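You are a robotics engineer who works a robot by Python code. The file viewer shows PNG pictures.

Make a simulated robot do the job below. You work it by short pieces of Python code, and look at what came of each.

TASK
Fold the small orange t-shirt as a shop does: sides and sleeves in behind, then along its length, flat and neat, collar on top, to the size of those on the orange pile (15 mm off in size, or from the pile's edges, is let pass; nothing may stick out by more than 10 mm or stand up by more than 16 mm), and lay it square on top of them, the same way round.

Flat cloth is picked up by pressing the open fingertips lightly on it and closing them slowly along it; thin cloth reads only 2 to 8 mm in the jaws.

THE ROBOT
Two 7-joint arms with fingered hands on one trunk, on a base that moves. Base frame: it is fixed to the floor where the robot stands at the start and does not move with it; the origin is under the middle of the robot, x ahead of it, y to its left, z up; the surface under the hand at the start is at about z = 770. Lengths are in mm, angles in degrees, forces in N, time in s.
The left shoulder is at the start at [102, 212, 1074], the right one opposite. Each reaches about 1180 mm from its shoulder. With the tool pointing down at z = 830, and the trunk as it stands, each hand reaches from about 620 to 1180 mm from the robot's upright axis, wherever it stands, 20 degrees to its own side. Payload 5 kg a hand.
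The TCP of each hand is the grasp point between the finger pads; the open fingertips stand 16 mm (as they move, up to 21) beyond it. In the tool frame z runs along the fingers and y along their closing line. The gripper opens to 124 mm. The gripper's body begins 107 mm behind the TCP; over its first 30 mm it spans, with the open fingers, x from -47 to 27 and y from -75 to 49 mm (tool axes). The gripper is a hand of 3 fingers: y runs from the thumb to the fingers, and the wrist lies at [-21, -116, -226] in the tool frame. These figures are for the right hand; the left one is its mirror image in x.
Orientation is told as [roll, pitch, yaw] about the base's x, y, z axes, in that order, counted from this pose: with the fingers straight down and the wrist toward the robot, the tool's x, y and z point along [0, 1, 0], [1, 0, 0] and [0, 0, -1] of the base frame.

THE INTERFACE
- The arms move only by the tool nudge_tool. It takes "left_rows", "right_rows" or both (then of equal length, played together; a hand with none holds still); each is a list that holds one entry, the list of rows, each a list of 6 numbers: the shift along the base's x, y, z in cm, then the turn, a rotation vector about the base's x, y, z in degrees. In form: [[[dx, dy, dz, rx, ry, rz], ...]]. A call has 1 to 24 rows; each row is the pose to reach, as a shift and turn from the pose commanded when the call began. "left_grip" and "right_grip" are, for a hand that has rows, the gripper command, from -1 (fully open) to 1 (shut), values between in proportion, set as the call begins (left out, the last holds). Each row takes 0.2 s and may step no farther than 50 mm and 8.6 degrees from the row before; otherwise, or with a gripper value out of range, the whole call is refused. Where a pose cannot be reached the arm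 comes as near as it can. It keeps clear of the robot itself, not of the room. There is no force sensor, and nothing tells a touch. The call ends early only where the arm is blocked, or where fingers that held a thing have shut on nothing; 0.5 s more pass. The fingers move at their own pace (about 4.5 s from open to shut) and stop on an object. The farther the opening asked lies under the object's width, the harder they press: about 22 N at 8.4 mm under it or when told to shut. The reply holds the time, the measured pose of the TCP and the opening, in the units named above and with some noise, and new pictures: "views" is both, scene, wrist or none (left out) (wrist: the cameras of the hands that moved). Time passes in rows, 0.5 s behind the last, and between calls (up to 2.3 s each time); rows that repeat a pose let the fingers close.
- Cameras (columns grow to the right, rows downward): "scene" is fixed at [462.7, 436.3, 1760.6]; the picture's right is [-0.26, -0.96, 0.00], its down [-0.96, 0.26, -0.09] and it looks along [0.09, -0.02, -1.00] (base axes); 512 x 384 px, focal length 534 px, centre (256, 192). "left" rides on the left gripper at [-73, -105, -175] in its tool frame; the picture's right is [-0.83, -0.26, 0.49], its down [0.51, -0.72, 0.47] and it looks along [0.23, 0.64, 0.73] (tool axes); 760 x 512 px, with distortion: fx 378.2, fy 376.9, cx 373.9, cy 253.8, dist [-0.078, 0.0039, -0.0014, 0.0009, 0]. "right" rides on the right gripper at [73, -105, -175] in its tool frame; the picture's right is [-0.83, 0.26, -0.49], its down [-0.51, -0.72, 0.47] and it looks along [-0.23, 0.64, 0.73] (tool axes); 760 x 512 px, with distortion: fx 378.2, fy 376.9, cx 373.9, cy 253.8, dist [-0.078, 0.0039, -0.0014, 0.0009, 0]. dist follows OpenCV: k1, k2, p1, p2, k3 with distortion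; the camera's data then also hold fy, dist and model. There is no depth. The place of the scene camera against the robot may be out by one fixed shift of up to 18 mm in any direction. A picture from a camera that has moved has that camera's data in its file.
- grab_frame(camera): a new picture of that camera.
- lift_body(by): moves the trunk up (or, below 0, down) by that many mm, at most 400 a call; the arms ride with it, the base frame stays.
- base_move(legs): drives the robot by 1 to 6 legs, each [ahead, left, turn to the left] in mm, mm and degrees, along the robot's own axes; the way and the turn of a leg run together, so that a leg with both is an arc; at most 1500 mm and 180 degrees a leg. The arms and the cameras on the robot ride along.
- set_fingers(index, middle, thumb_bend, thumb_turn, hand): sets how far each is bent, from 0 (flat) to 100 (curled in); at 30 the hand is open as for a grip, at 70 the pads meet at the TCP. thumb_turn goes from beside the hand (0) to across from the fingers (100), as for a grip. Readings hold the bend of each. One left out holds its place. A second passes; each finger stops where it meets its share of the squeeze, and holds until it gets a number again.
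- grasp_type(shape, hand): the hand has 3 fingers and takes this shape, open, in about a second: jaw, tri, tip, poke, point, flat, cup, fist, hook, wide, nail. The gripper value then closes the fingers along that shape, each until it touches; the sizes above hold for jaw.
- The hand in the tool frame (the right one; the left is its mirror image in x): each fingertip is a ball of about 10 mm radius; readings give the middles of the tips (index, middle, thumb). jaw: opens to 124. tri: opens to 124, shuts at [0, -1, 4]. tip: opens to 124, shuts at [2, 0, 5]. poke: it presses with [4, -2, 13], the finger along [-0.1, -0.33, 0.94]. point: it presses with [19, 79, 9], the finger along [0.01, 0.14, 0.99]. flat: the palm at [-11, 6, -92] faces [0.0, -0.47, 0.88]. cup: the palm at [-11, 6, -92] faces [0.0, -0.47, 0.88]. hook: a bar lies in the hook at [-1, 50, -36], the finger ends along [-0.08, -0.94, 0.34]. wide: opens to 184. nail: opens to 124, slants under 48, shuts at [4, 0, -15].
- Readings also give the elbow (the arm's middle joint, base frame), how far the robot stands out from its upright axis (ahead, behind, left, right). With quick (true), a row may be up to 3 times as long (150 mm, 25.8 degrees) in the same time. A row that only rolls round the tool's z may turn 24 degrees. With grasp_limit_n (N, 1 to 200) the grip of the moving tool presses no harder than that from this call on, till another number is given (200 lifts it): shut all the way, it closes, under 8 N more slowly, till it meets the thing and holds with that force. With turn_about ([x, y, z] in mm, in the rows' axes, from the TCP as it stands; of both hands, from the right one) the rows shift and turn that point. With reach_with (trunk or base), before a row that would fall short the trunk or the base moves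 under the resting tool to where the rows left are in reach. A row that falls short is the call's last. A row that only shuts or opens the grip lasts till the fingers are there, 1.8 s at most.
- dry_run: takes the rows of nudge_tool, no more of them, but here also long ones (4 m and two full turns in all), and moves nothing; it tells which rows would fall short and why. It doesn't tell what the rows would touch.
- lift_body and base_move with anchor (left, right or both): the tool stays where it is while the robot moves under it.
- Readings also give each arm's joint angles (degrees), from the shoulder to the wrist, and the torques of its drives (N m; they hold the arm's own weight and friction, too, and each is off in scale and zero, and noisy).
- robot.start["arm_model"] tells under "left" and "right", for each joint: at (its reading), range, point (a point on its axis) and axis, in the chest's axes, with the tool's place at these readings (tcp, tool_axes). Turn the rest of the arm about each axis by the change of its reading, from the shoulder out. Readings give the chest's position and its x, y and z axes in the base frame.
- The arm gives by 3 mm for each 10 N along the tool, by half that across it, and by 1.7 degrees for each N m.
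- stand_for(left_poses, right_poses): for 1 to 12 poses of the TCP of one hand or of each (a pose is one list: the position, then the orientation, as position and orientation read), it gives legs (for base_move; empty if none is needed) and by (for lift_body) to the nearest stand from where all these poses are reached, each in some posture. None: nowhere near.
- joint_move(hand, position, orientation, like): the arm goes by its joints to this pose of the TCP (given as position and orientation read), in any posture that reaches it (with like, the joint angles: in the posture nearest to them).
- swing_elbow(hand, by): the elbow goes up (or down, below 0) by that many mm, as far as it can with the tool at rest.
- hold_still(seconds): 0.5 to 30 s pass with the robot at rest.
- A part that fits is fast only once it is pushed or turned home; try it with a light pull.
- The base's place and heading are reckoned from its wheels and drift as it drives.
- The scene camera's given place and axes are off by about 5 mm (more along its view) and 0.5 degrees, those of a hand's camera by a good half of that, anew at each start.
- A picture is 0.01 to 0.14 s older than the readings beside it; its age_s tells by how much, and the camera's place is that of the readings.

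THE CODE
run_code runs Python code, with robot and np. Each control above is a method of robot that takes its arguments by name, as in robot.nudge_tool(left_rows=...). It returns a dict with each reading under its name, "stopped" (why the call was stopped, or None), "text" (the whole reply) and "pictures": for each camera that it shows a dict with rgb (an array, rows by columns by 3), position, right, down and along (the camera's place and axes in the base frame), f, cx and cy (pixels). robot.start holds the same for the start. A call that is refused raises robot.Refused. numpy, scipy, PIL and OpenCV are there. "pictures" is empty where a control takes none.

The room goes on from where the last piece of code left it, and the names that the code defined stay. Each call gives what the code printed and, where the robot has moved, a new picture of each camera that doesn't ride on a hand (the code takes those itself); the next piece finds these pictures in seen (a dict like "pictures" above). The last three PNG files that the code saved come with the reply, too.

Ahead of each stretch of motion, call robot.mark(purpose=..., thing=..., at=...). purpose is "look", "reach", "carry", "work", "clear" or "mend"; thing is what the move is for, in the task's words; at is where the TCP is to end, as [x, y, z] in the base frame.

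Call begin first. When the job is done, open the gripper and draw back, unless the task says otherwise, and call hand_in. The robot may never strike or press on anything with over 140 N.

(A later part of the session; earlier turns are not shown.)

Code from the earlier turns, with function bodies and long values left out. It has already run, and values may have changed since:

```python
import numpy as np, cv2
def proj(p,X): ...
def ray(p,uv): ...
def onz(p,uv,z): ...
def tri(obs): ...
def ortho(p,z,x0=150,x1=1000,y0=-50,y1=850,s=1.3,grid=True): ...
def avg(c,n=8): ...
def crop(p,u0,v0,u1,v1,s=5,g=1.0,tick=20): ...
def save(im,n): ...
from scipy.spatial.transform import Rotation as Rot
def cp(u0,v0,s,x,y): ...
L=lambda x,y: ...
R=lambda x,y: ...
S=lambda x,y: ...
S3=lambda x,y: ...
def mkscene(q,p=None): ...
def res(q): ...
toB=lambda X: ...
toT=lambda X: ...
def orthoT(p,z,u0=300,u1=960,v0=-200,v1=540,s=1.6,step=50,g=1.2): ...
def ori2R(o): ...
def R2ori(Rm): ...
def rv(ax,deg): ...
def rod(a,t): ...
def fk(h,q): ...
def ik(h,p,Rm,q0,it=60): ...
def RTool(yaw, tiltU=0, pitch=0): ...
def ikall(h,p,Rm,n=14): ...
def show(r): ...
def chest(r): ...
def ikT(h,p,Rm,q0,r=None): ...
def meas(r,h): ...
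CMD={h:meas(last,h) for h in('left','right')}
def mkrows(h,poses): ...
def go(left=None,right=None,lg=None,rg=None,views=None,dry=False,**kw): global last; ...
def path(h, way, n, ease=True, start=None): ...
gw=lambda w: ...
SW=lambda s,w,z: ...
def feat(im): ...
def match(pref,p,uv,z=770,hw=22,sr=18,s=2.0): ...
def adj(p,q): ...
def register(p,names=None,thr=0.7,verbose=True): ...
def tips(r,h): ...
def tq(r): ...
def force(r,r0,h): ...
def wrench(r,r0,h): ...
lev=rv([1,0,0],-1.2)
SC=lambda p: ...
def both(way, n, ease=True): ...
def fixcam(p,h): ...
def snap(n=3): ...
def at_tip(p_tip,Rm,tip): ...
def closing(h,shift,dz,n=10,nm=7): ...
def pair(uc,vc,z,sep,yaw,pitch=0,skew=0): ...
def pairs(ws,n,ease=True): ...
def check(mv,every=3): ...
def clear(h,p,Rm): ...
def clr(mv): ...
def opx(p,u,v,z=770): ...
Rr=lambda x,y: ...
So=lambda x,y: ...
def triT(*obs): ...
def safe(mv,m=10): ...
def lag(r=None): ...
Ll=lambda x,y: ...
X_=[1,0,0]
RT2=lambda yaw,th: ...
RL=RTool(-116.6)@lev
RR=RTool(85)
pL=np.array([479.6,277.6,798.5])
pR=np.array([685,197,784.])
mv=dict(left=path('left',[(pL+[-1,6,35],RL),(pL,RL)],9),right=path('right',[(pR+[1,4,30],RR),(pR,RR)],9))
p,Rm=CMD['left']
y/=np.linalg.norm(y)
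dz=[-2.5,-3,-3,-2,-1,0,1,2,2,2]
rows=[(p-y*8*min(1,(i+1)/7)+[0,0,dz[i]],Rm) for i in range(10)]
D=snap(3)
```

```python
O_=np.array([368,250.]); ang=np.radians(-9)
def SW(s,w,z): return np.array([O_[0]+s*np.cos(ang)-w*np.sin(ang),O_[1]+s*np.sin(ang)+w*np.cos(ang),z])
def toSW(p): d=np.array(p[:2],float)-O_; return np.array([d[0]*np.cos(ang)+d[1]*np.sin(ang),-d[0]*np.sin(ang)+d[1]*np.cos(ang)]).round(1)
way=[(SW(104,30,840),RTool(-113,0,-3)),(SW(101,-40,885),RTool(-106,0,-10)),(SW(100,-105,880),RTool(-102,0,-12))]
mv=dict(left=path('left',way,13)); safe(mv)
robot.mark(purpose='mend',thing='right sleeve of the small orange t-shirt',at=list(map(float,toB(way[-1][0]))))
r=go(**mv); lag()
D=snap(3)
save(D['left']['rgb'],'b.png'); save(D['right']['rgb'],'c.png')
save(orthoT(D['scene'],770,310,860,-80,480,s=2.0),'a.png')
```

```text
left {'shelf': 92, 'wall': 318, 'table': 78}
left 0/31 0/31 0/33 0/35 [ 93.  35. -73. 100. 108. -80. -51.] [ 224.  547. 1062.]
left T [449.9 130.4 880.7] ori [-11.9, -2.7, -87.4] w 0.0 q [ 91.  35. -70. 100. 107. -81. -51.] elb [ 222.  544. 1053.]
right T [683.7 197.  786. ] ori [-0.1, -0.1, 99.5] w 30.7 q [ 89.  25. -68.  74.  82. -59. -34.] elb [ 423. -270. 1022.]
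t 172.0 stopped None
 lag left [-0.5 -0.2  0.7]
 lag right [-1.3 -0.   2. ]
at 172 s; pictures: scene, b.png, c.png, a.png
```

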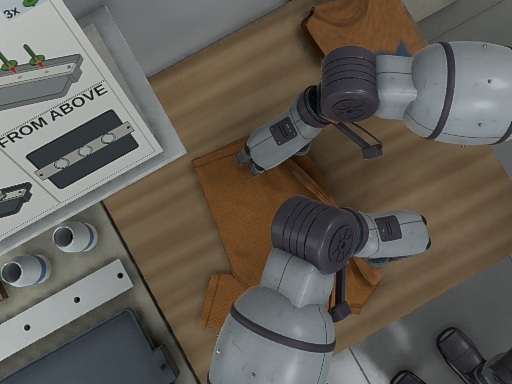

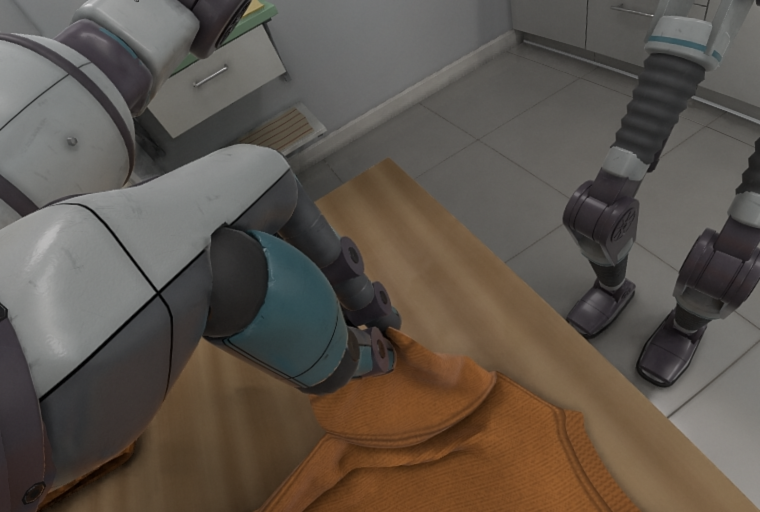

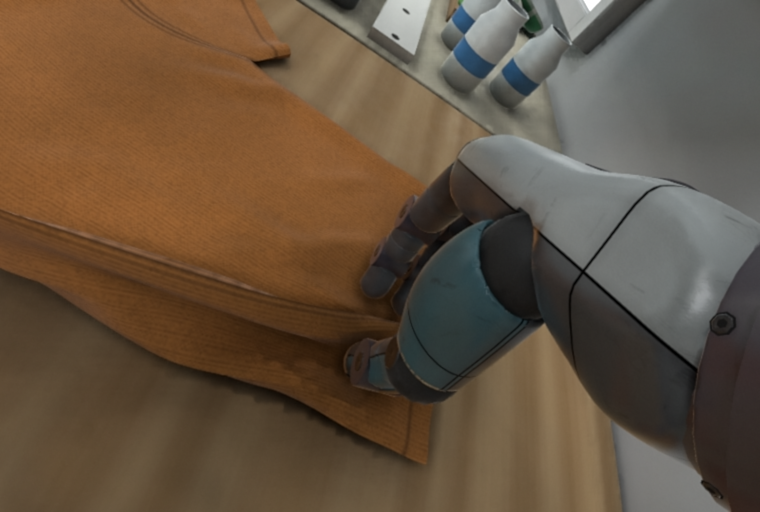

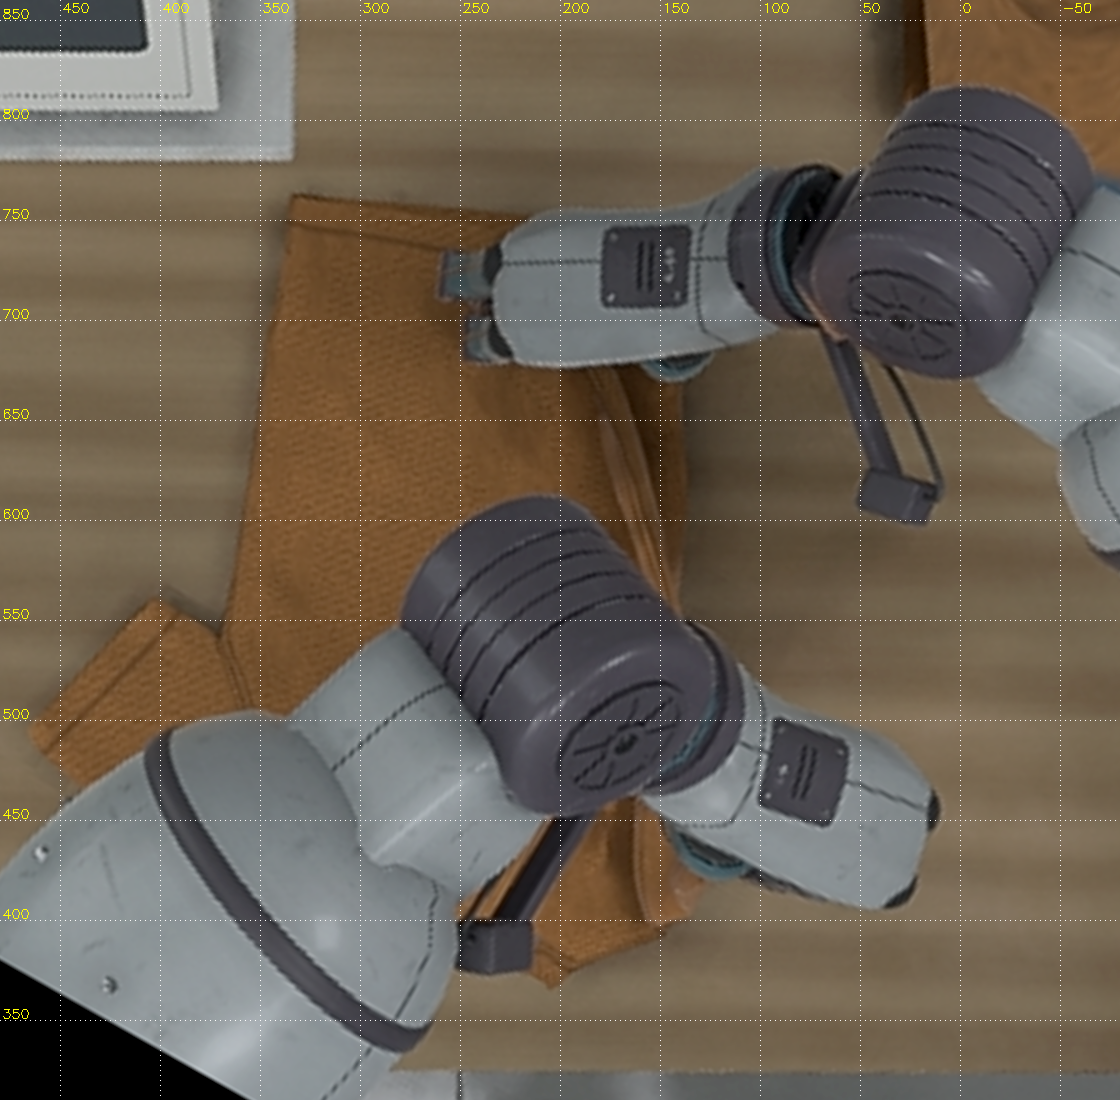

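```python
def ell(phi,s=100): f=np.radians(phi); return SW(s,-80+112*np.cos(f),789+110*np.sin(f))
way=[(ell(88),RTool(-105,0,-10)@rv(X_,-5)),(ell(60),RTool(-114,0,-6)@rv(X_,-15)),(ell(30),RTool(-124,0,0)@rv(X_,-25))]
mv=dict(left=path('left',way,12)); safe(mv)
robot.mark(purpose='work',thing='right side and sleeve of the small orange t-shirt',at=list(map(float,toB(ell(10)))))
r=go(**mv); lag()
D=snap(3)
save(D['left']['rgb'],'b.png'); save(D['right']['rgb'],'c.png')
save(orthoT(D['scene'],775,310,860,-80,480,s=2.0),'a.png')
```

```text
left {'shelf': 56, 'wall': 274, 'table': 91}
left 0/35 0/30 0/22 0/18 [ 85.  38. -66.  80. 126. -97. -96.] [ 186.  562. 1028.]
left T [469.4 251.1 844.5] ori [0.2, -25.0, -109.5] w 0.0 q [ 83.  38. -62.  81. 124. -99. -95.] elb [ 182.  557. 1016.]
right T [683.7 197.1 786. ] ori [-0.2, -0.1, 99.5] w 30.7 q [ 89.  25. -68.  74.  82. -59. -34.] elb [ 423. -270. 1022.]
t 177.7 stopped None
 lag left [-0.  -0.1  0.5]
 lag right [-1.3  0.1  2. ]
at 178 s; pictures: scene, b.png, c.png, a.png
```

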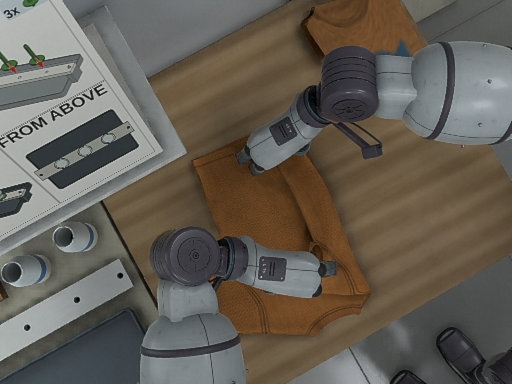

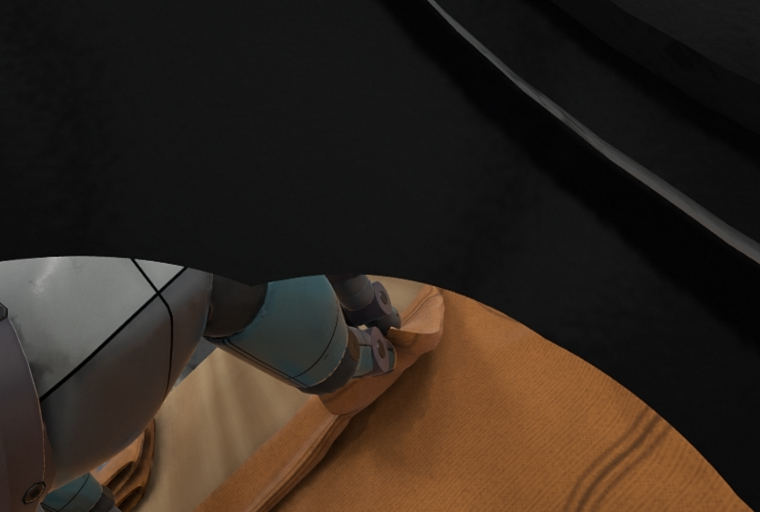

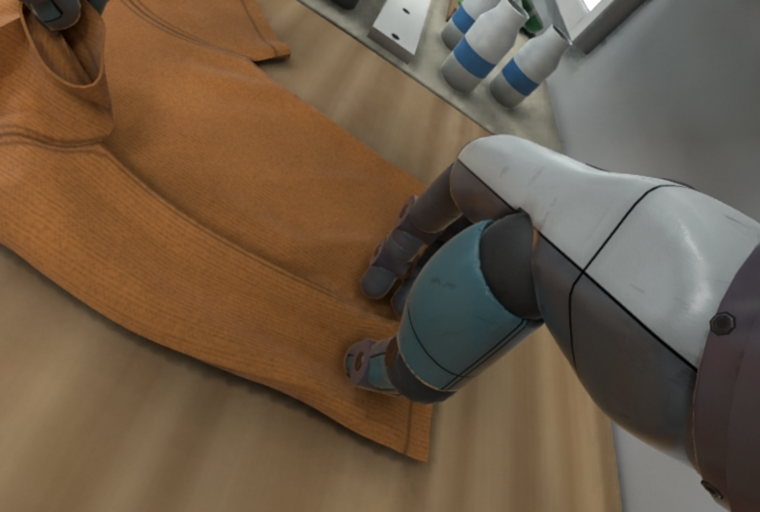

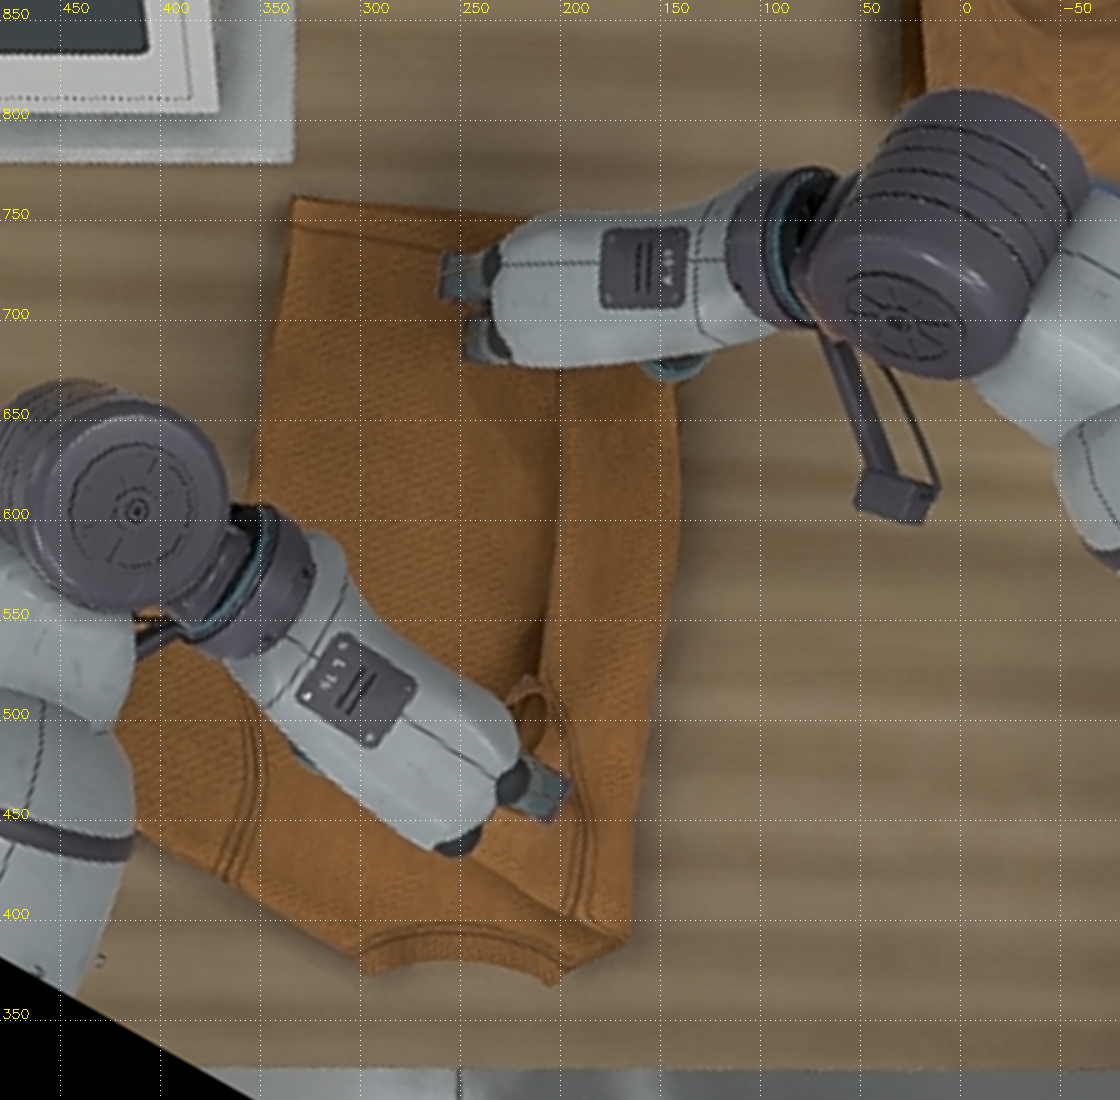

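```python
way=[(SW(102,34,822),RTool(-119)@rv(X_,-19)),(SW(103,45,800),RTool(-116)@rv(X_,-14))]
mv=dict(left=path('left',way,6)); safe(mv)
r=go(**mv); lag()
D=snap(3)
save(D['left']['rgb'],'b.png'); save(crop(D['right'],0,0,260,230,s=4.2,g=1.3),'c.png')
save(orthoT(D['scene'],775,310,860,-80,480,s=2.0),'a.png')
```

```text
left {'shelf': 60, 'wall': 278, 'table': 58}
left 0/19 0/26 0/27 [ 84.  42. -66.  85. 116. -88. -92.] [ 159.  582. 1027.]
left T [476.8 278.7 800.1] ori [-0.1, -13.9, -101.5] w 0.0 q [ 82.  42. -63.  85. 115. -90. -91.] elb [ 157.  578. 1017.]
right T [683.7 197.  785.9] ori [-0.1, -0.1, 99.5] w 30.7 q [ 89.  25. -68.  74.  82. -59. -34.] elb [ 423. -270. 1021.]
t 179.3 stopped None
 lag left [-0.   0.4  0.1]
 lag right [-1.3 -0.   1.9]
at 180 s; pictures: scene, b.png, c.png, a.png
```

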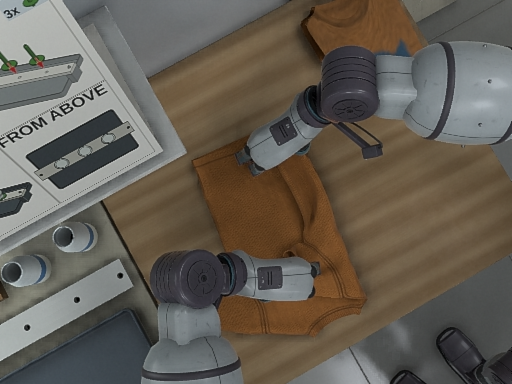

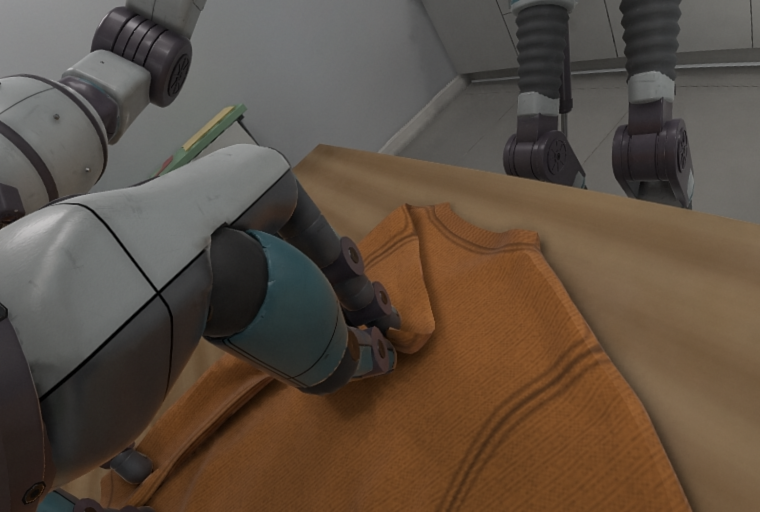

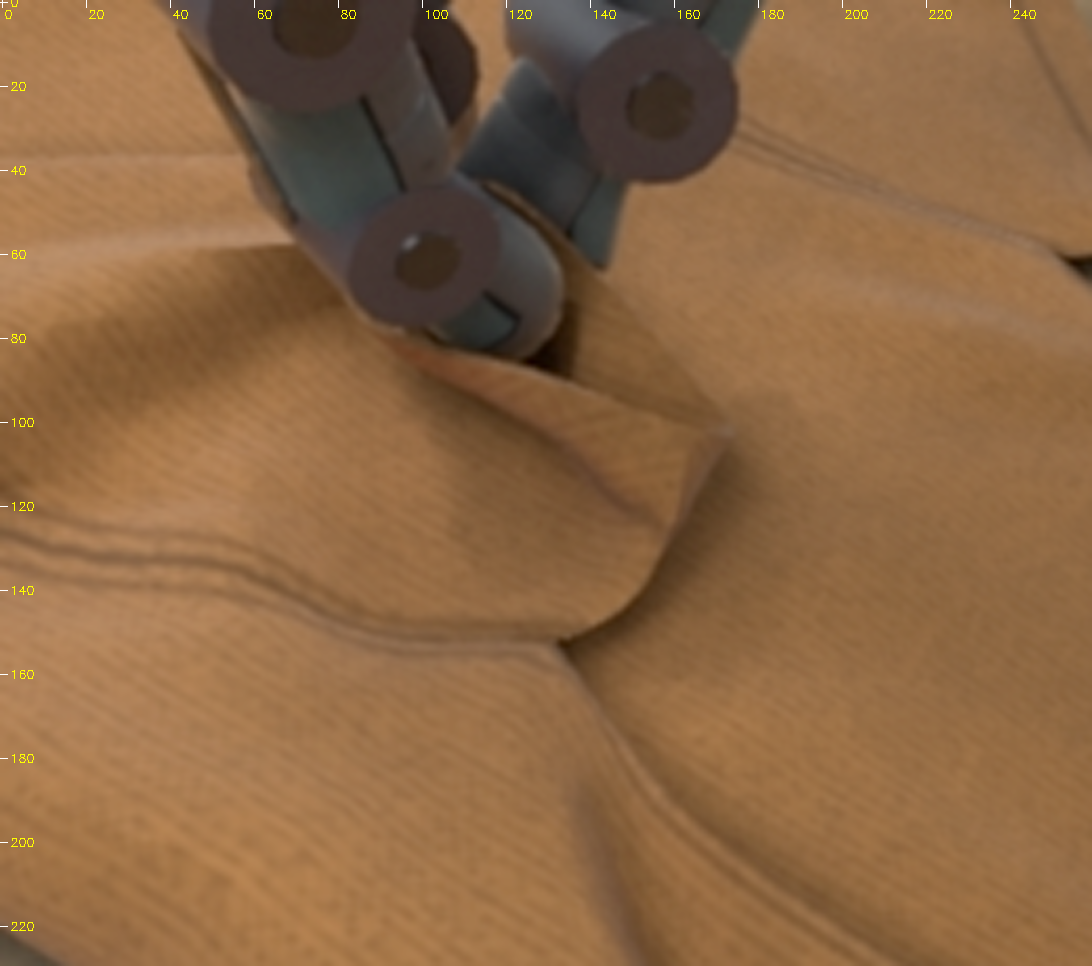

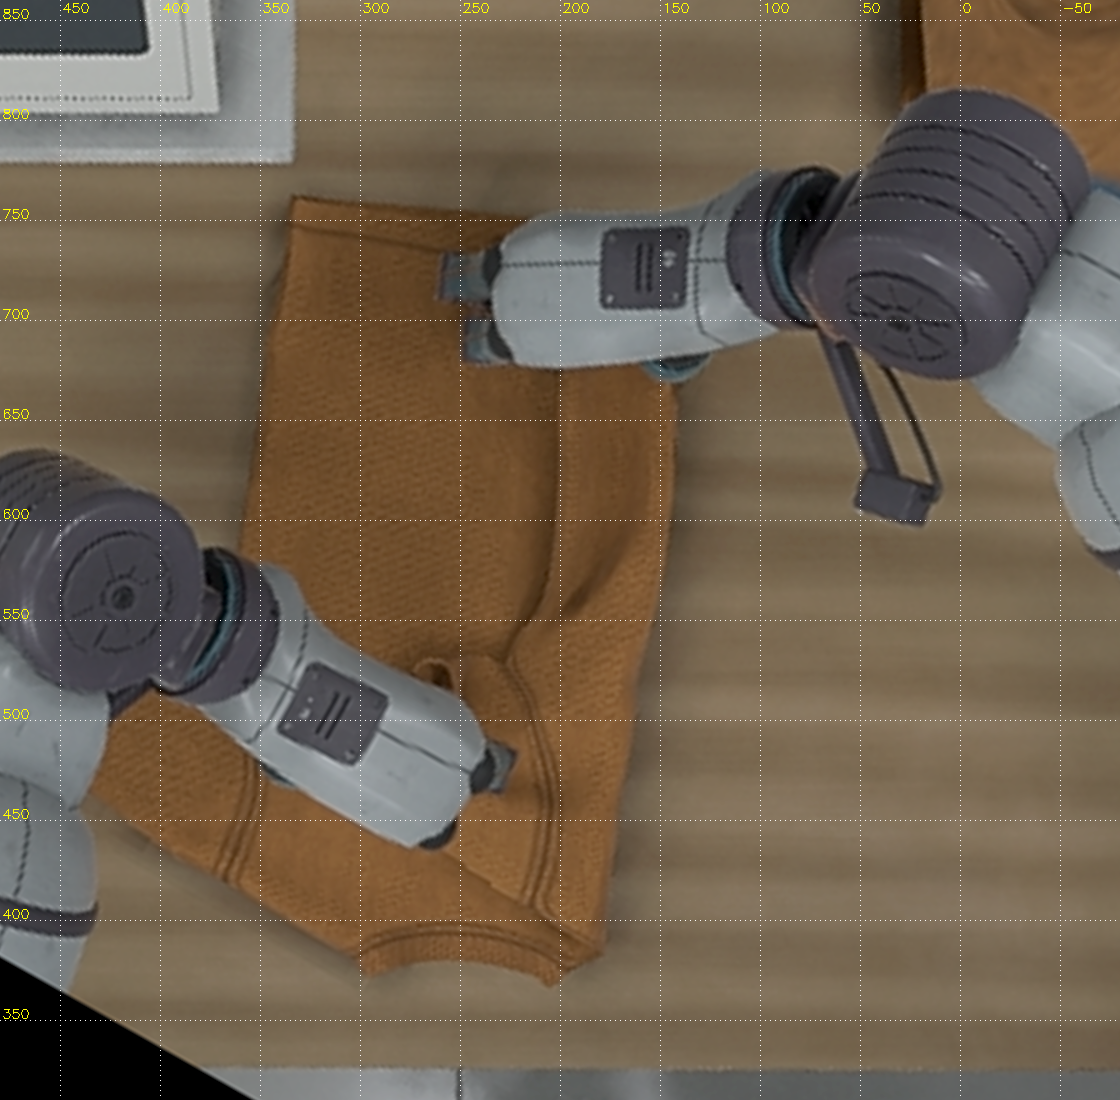

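```python
def ell2(phi,s=100): f=np.radians(phi); return SW(s,-80+88*np.cos(f),789+90*np.sin(f))
way=[(SW(102,15,835),RTool(-114,0,-2)@rv(X_,-11)),(SW(100,-40,870),RTool(-110,0,-6)@rv(X_,-5)),(SW(100,-98,872),RTool(-107,0,-8))]
a1=path('left',way,10)
way2=[(ell2(75),RTool(-109,0,-7)@rv(X_,-4)),(ell2(45),RTool(-113,0,-3)@rv(X_,-10)),(ell2(20),RTool(-116)@rv(X_,-14))]
a2=path('left',way2,10,start=a1[-1])
mv=dict(left=a1+a2); safe(mv)
robot.mark(purpose='mend',thing='right side and sleeve of the small orange t-shirt',at=list(map(float,toB(ell2(7)))))
r=go(**mv); lag()
D=snap(3)
save(D['left']['rgb'],'b.png'); save(crop(D['right'],0,0,320,330,s=3.2,g=1.3),'c.png')
save(orthoT(D['scene'],775,310,860,-80,480,s=2.0),'a.png')
```

```text
left {'shelf': 85, 'wall': 306, 'table': 68}
left 0/27 0/31 0/35 0/33 0/30 0/29 [ 84.  41. -65.  90. 116. -86. -87.] [ 164.  577. 1025.]
left T [466.5 236.7 820.2] ori [0.0, -13.7, -101.5] w 0.0 q [ 82.  41. -64.  90. 114. -87. -86.] elb [ 162.  575. 1019.]
right T [683.7 197.  786.1] ori [-0.2, -0.1, 99.5] w 30.7 q [ 89.  25. -68.  74.  82. -59. -34.] elb [ 423. -270. 1022.]
t 184.0 stopped None
 lag left [-0.7 -0.3  0.4]
 lag right [-1.3 -0.   2.1]
at 184 s; pictures: scene, b.png, c.png, a.png
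```

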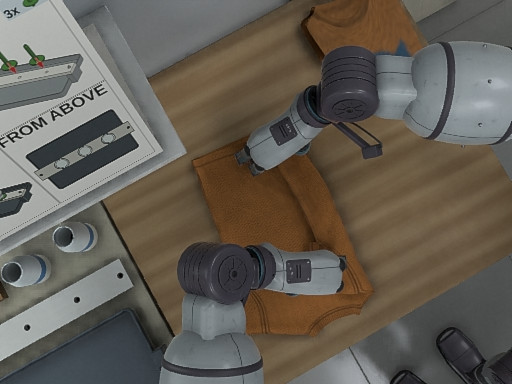

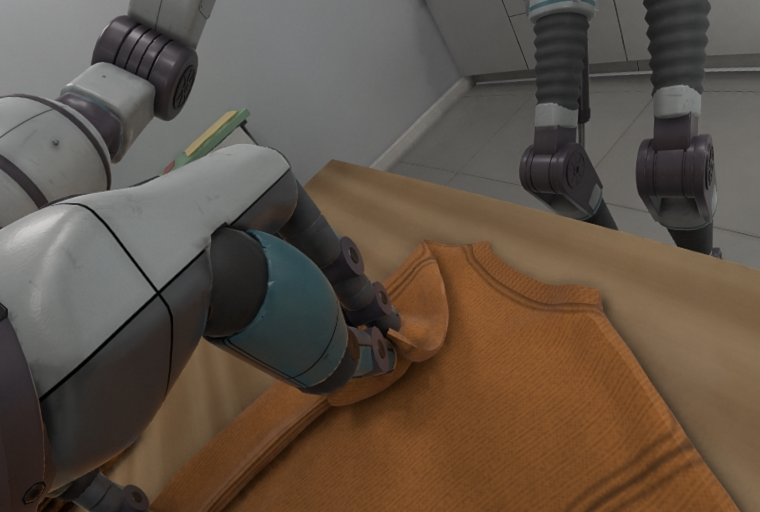

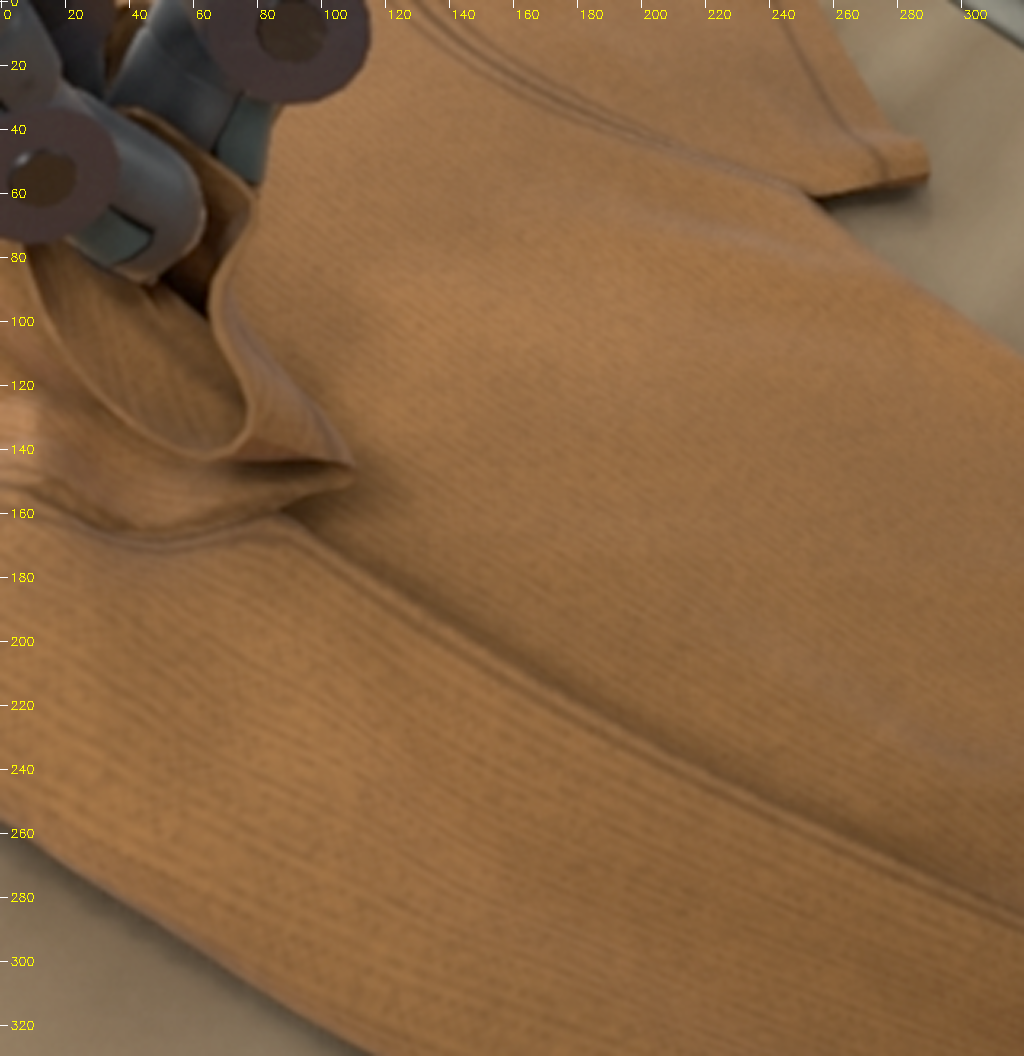

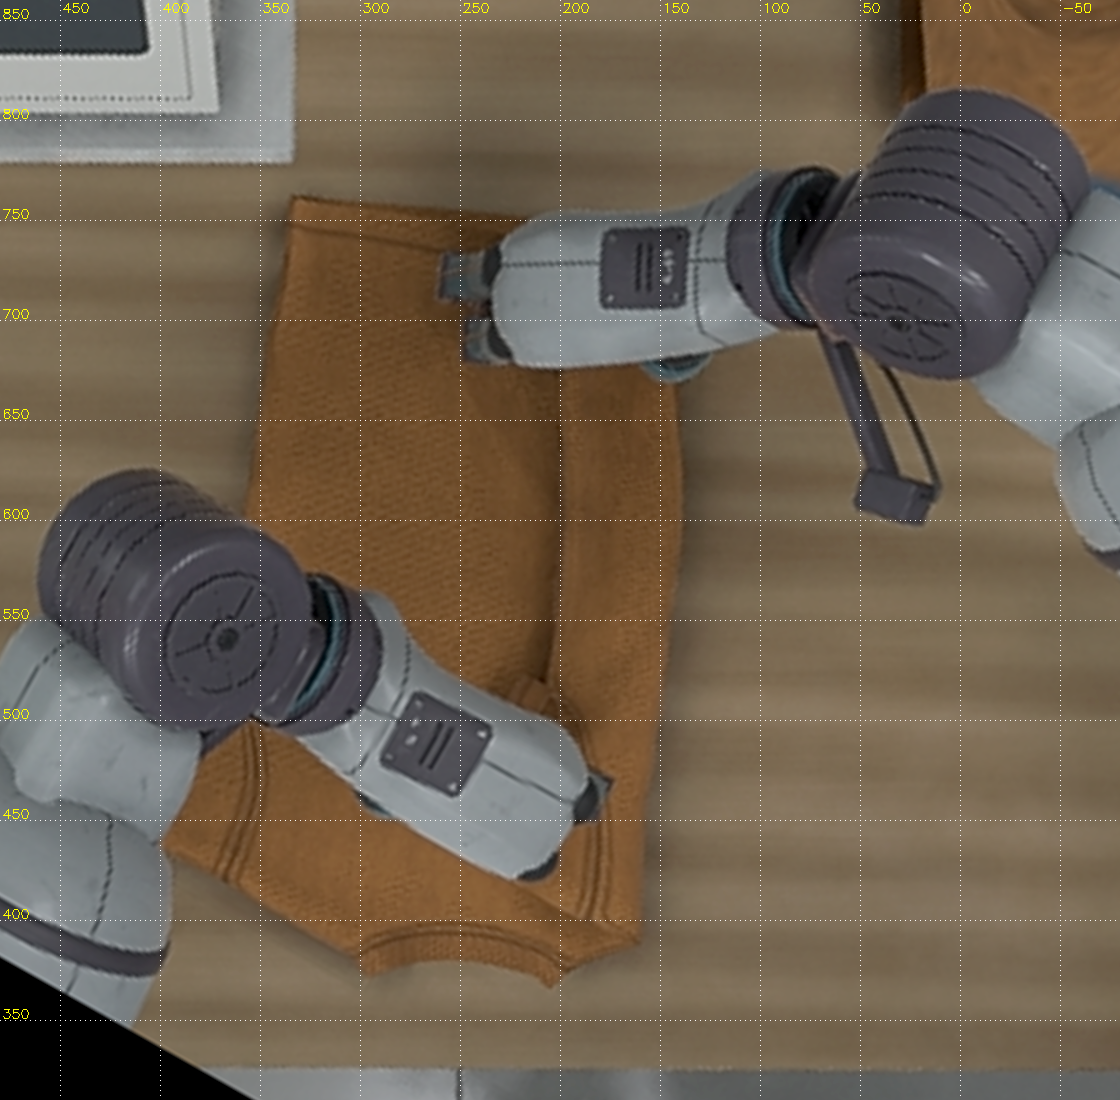

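```python
way=[(SW(102,16,808),RTool(-119)@rv(X_,-15)),(SW(103,22,799),RTool(-121)@rv(X_,-15))]
mv=dict(left=path('left',way,4)); safe(mv)
robot.mark(purpose='work',thing='right sleeve of the small orange t-shirt',at=list(map(float,toB(way[-1][0]))))
r=go(**mv); lag()
D=snap(3)
save(D['left']['rgb'],'b.png'); save(crop(D['right'],0,0,260,230,s=4.2,g=1.3),'c.png')
save(orthoT(D['scene'],775,310,860,-80,480,s=2.0),'a.png')
```

```text
left {'shelf': 80, 'wall': 294, 'table': 56}
left 0/28 0/25 [ 85.  40. -69.  84. 117. -90. -94.] [ 176.  570. 1029.]
left T [472.7 255.2 799.1] ori [0.1, -15.2, -106.5] w 0.0 q [ 82.  39. -64.  84. 115. -92. -93.] elb [ 171.  563. 1012.]
right T [683.6 197.1 786. ] ori [-0.2, -0.1, 99.5] w 30.7 q [ 89.  25. -68.  74.  82. -59. -34.] elb [ 423. -270. 1022.]
t 185.6 stopped None
 lag left [-0.4 -0.5  0.1]
 lag right [-1.4  0.1  2. ]
at 186 s; pictures: scene, b.png, c.png, a.png
```

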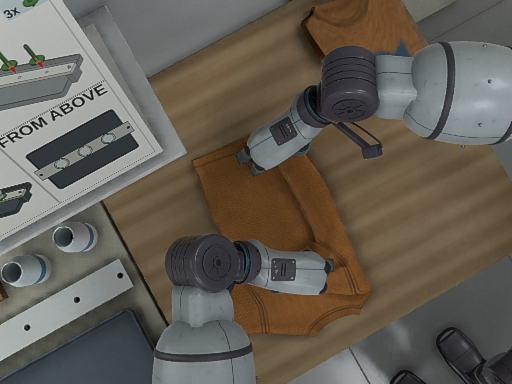

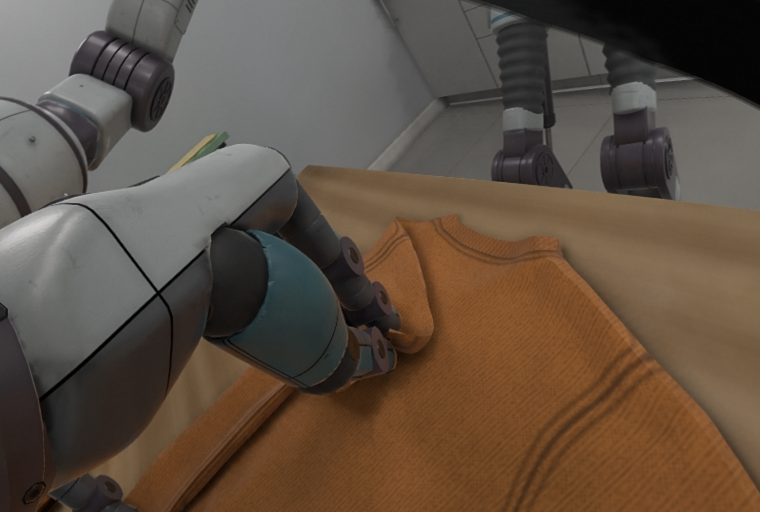

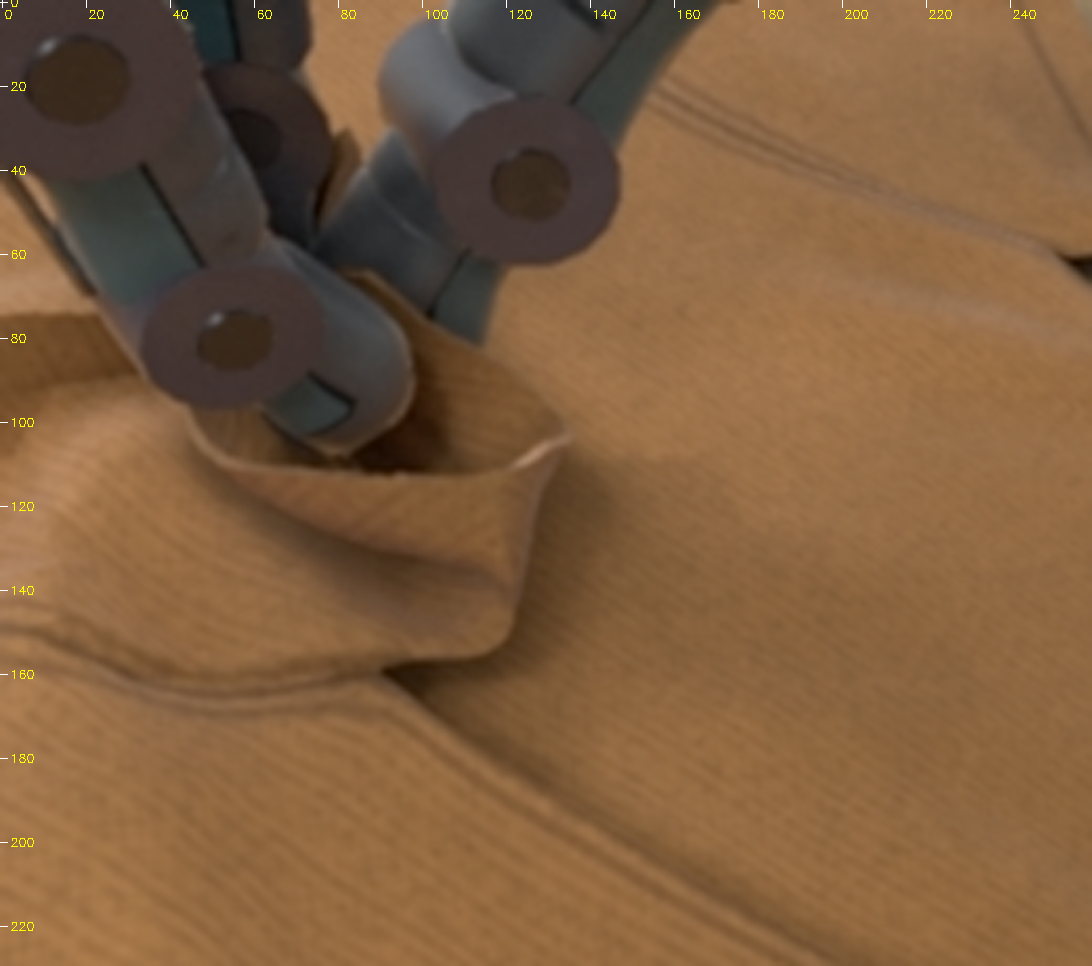

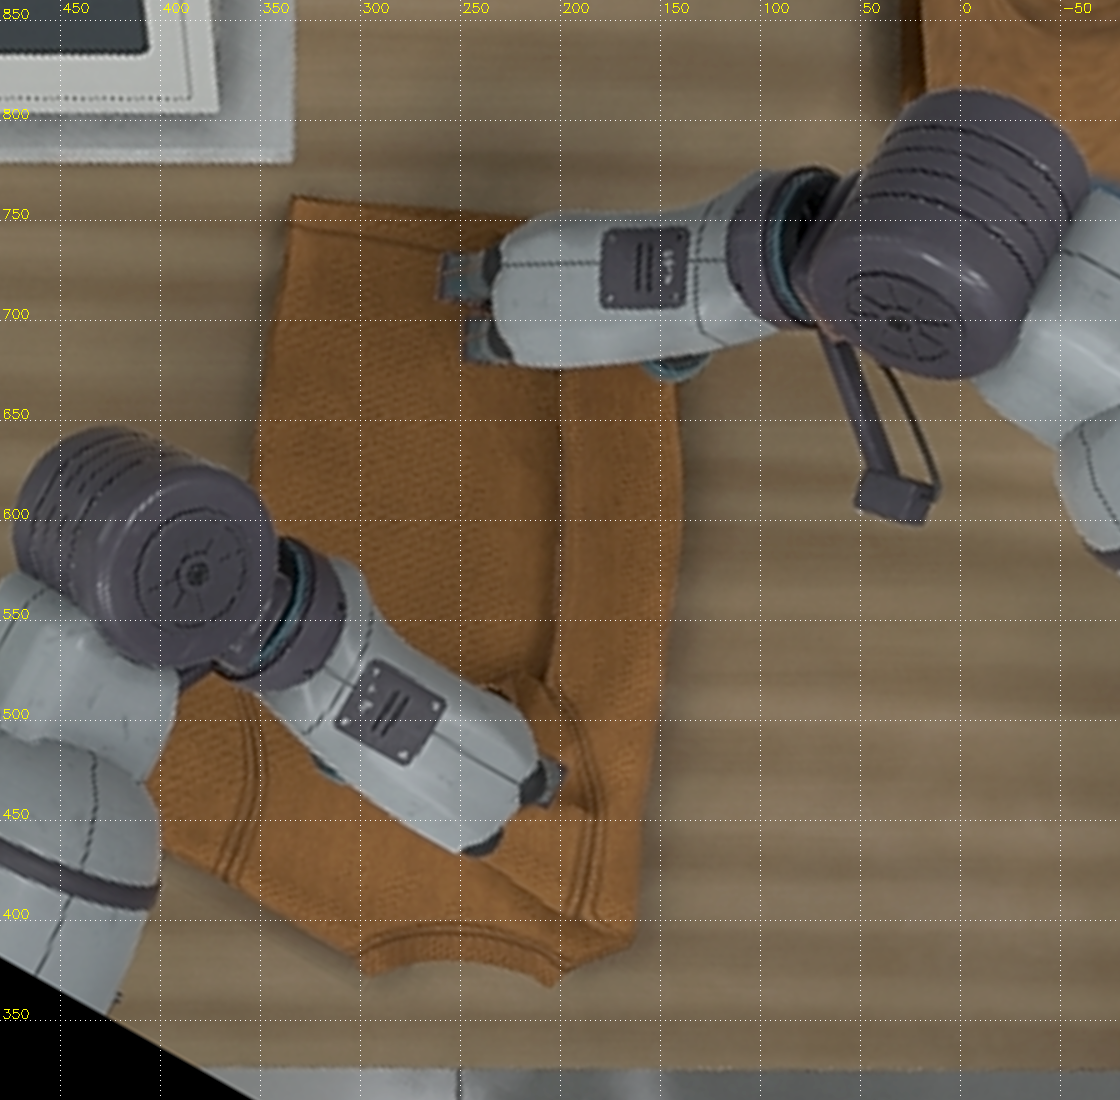

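```python
p,Rm=CMD['left']; y=Rm[:,1].copy(); y[2]=0; y/=np.linalg.norm(y)
rows=[(p-y*d+[0,0,dz],Rm) for d,dz in [(1,0),(4,0),(8,0),(12,1)]]
rows+=path('left',[(p-y*26+[0,0,12],RTool(-120)@rv(X_,-10)),(p-y*30+[0,0,40],RTool(-118)@rv(X_,-3))],5,start=rows[-1])
mv=dict(left=rows); safe(mv)
robot.mark(purpose='clear',thing='right sleeve of the small orange t-shirt',at=list(map(float,toB(rows[-1][0]))))
r=go(**mv,lg=gw(18)); lag()
D=snap(3)
save(D['left']['rgb'],'b.png'); save(crop(D['right'],0,0,260,230,s=4.2,g=1.3),'c.png')
save(orthoT(D['scene'],775,310,860,-80,480,s=2.0),'a.png')
```

```text
left {'shelf': 69, 'wall': 288, 'table': 56}
left 0/25 0/25 0/29 [ 93.  43. -74.  91. 112. -86. -87.] [ 178.  594. 1080.]
left T [488.1 281.5 839.5] ori [0.1, -2.9, -103.5] w 17.9 q [ 88.  42. -65.  91. 108. -90. -86.] elb [ 172.  584. 1048.]
right T [683.6 197.  786. ] ori [-0.1, -0.1, 99.5] w 30.7 q [ 89.  25. -68.  74.  82. -59. -34.] elb [ 423. -270. 1021.]
t 188.0 stopped None
 lag left [-0.5  0.1  0.5]
 lag right [-1.4  0.   2. ]
at 188 s; pictures: scene, b.png, c.png, a.png
```

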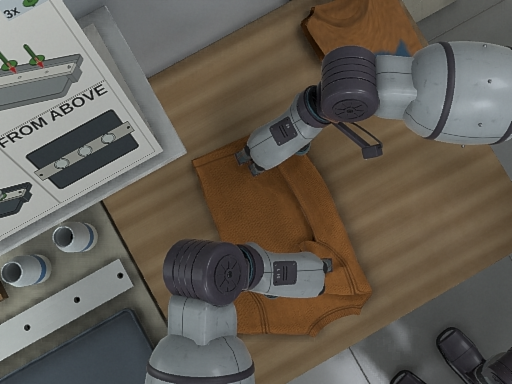

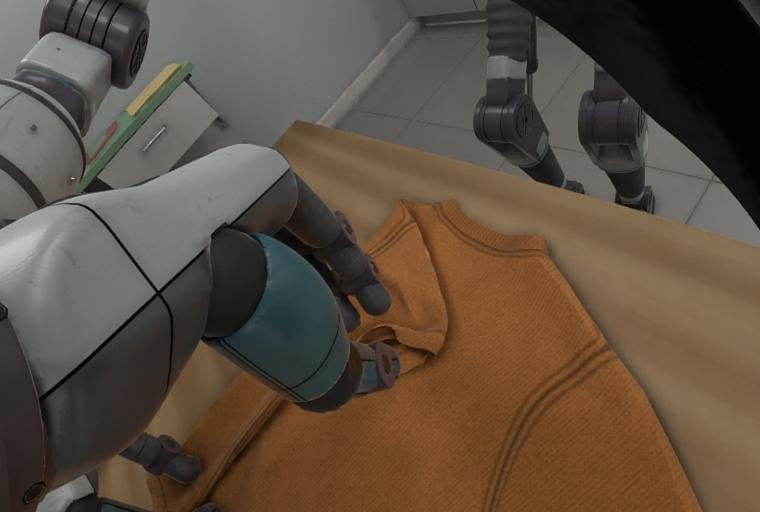

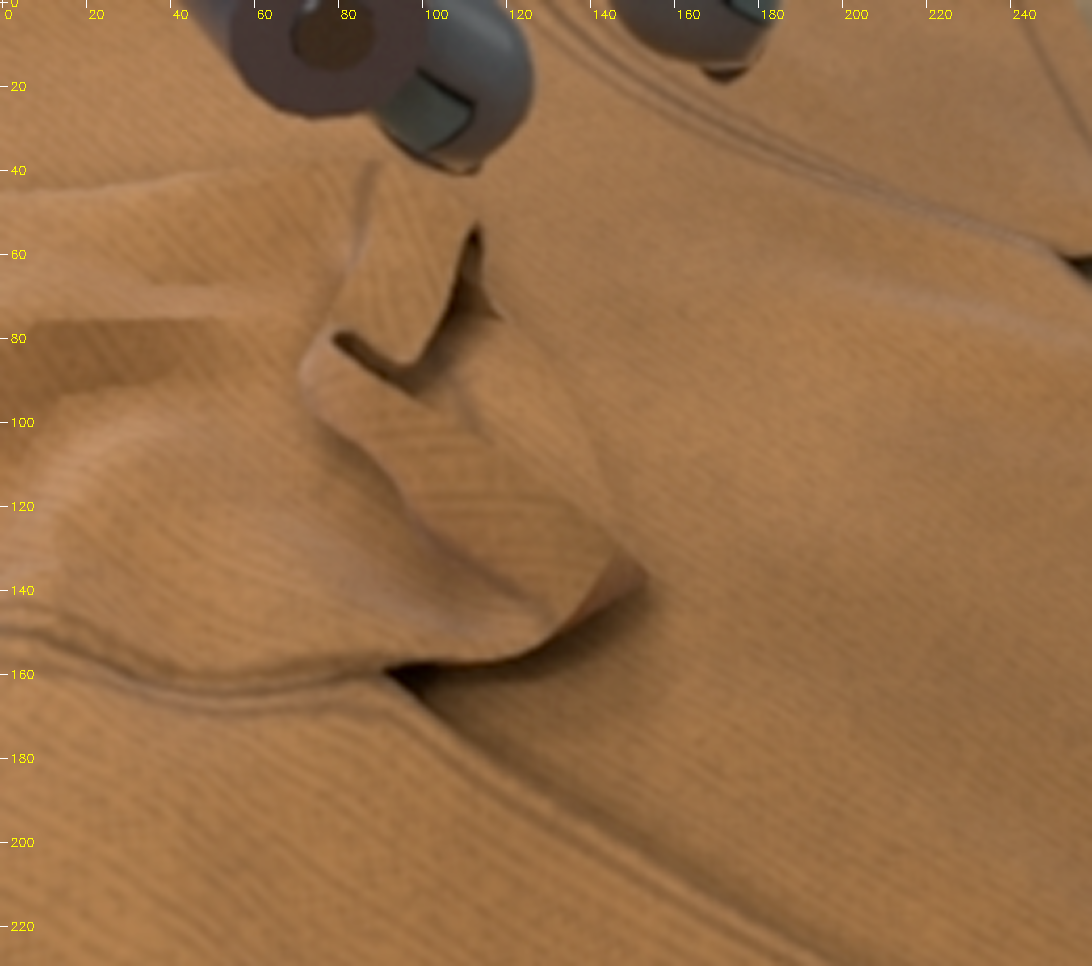

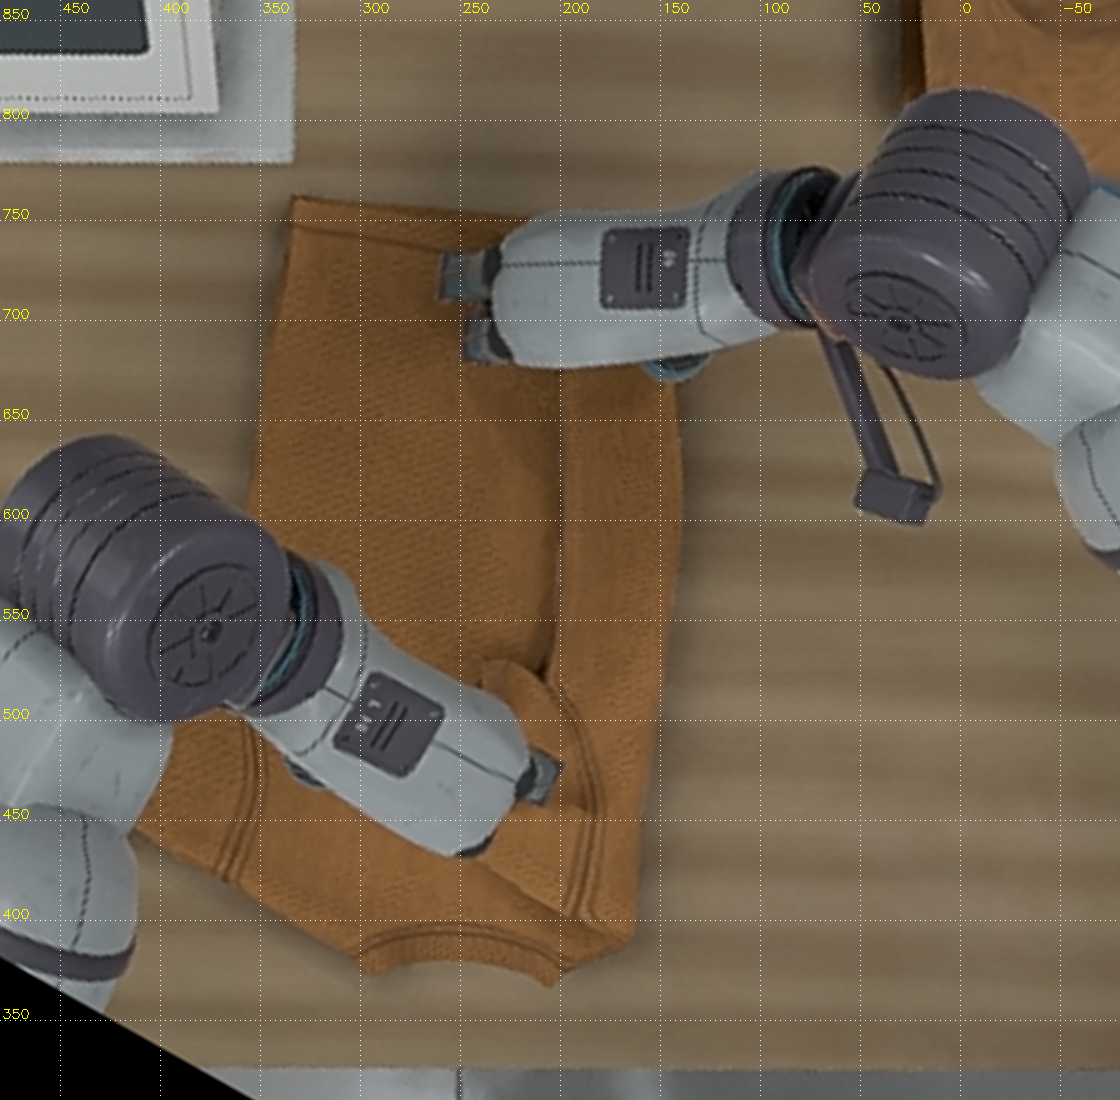

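```python
for z in (784,792):
    print(z,[toT(onz(D['right'],uv,z)).round(0).tolist() for uv in [(72,88),(92,113),(128,146),(146,130),(153,137),(97,87),(112,52),(91,158),(0,147)]])
    print(z,[toT(onz(D['left'],uv,z)).round(0).tolist() for uv in [(380,325),(395,330),(436,353)]])
save(orthoT(D['right'],784,400,620,140,360,s=4.5,step=20),'a.png')
save(crop(D['left'],320,250,480,410,s=6,g=1.3),'b.png')
```

```text
784 [[483.0, 246.0, 784.0], [500.0, 237.0, 784.0], [525.0, 229.0, 784.0], [526.0, 244.0, 784.0], [531.0, 242.0, 784.0], [491.0, 255.0, 784.0], [480.0, 286.0, 784.0], [517.0, 212.0, 784.0], [484.0, 195.0, 784.0]]
784 [[484.0, 243.0, 784.0], [480.0, 256.0, 784.0], [475.0, 293.0, 784.0]]
792 [[488.0, 239.0, 792.0], [505.0, 231.0, 792.0], [529.0, 222.0, 792.0], [530.0, 237.0, 792.0], [535.0, 235.0, 792.0], [496.0, 248.0, 792.0], [485.0, 277.0, 792.0], [521.0, 206.0, 792.0], [489.0, 190.0, 792.0]]
792 [[483.0, 249.0, 792.0], [480.0, 262.0, 792.0], [475.0, 298.0, 792.0]]
at 188 s; pictures: a.png, b.png
```

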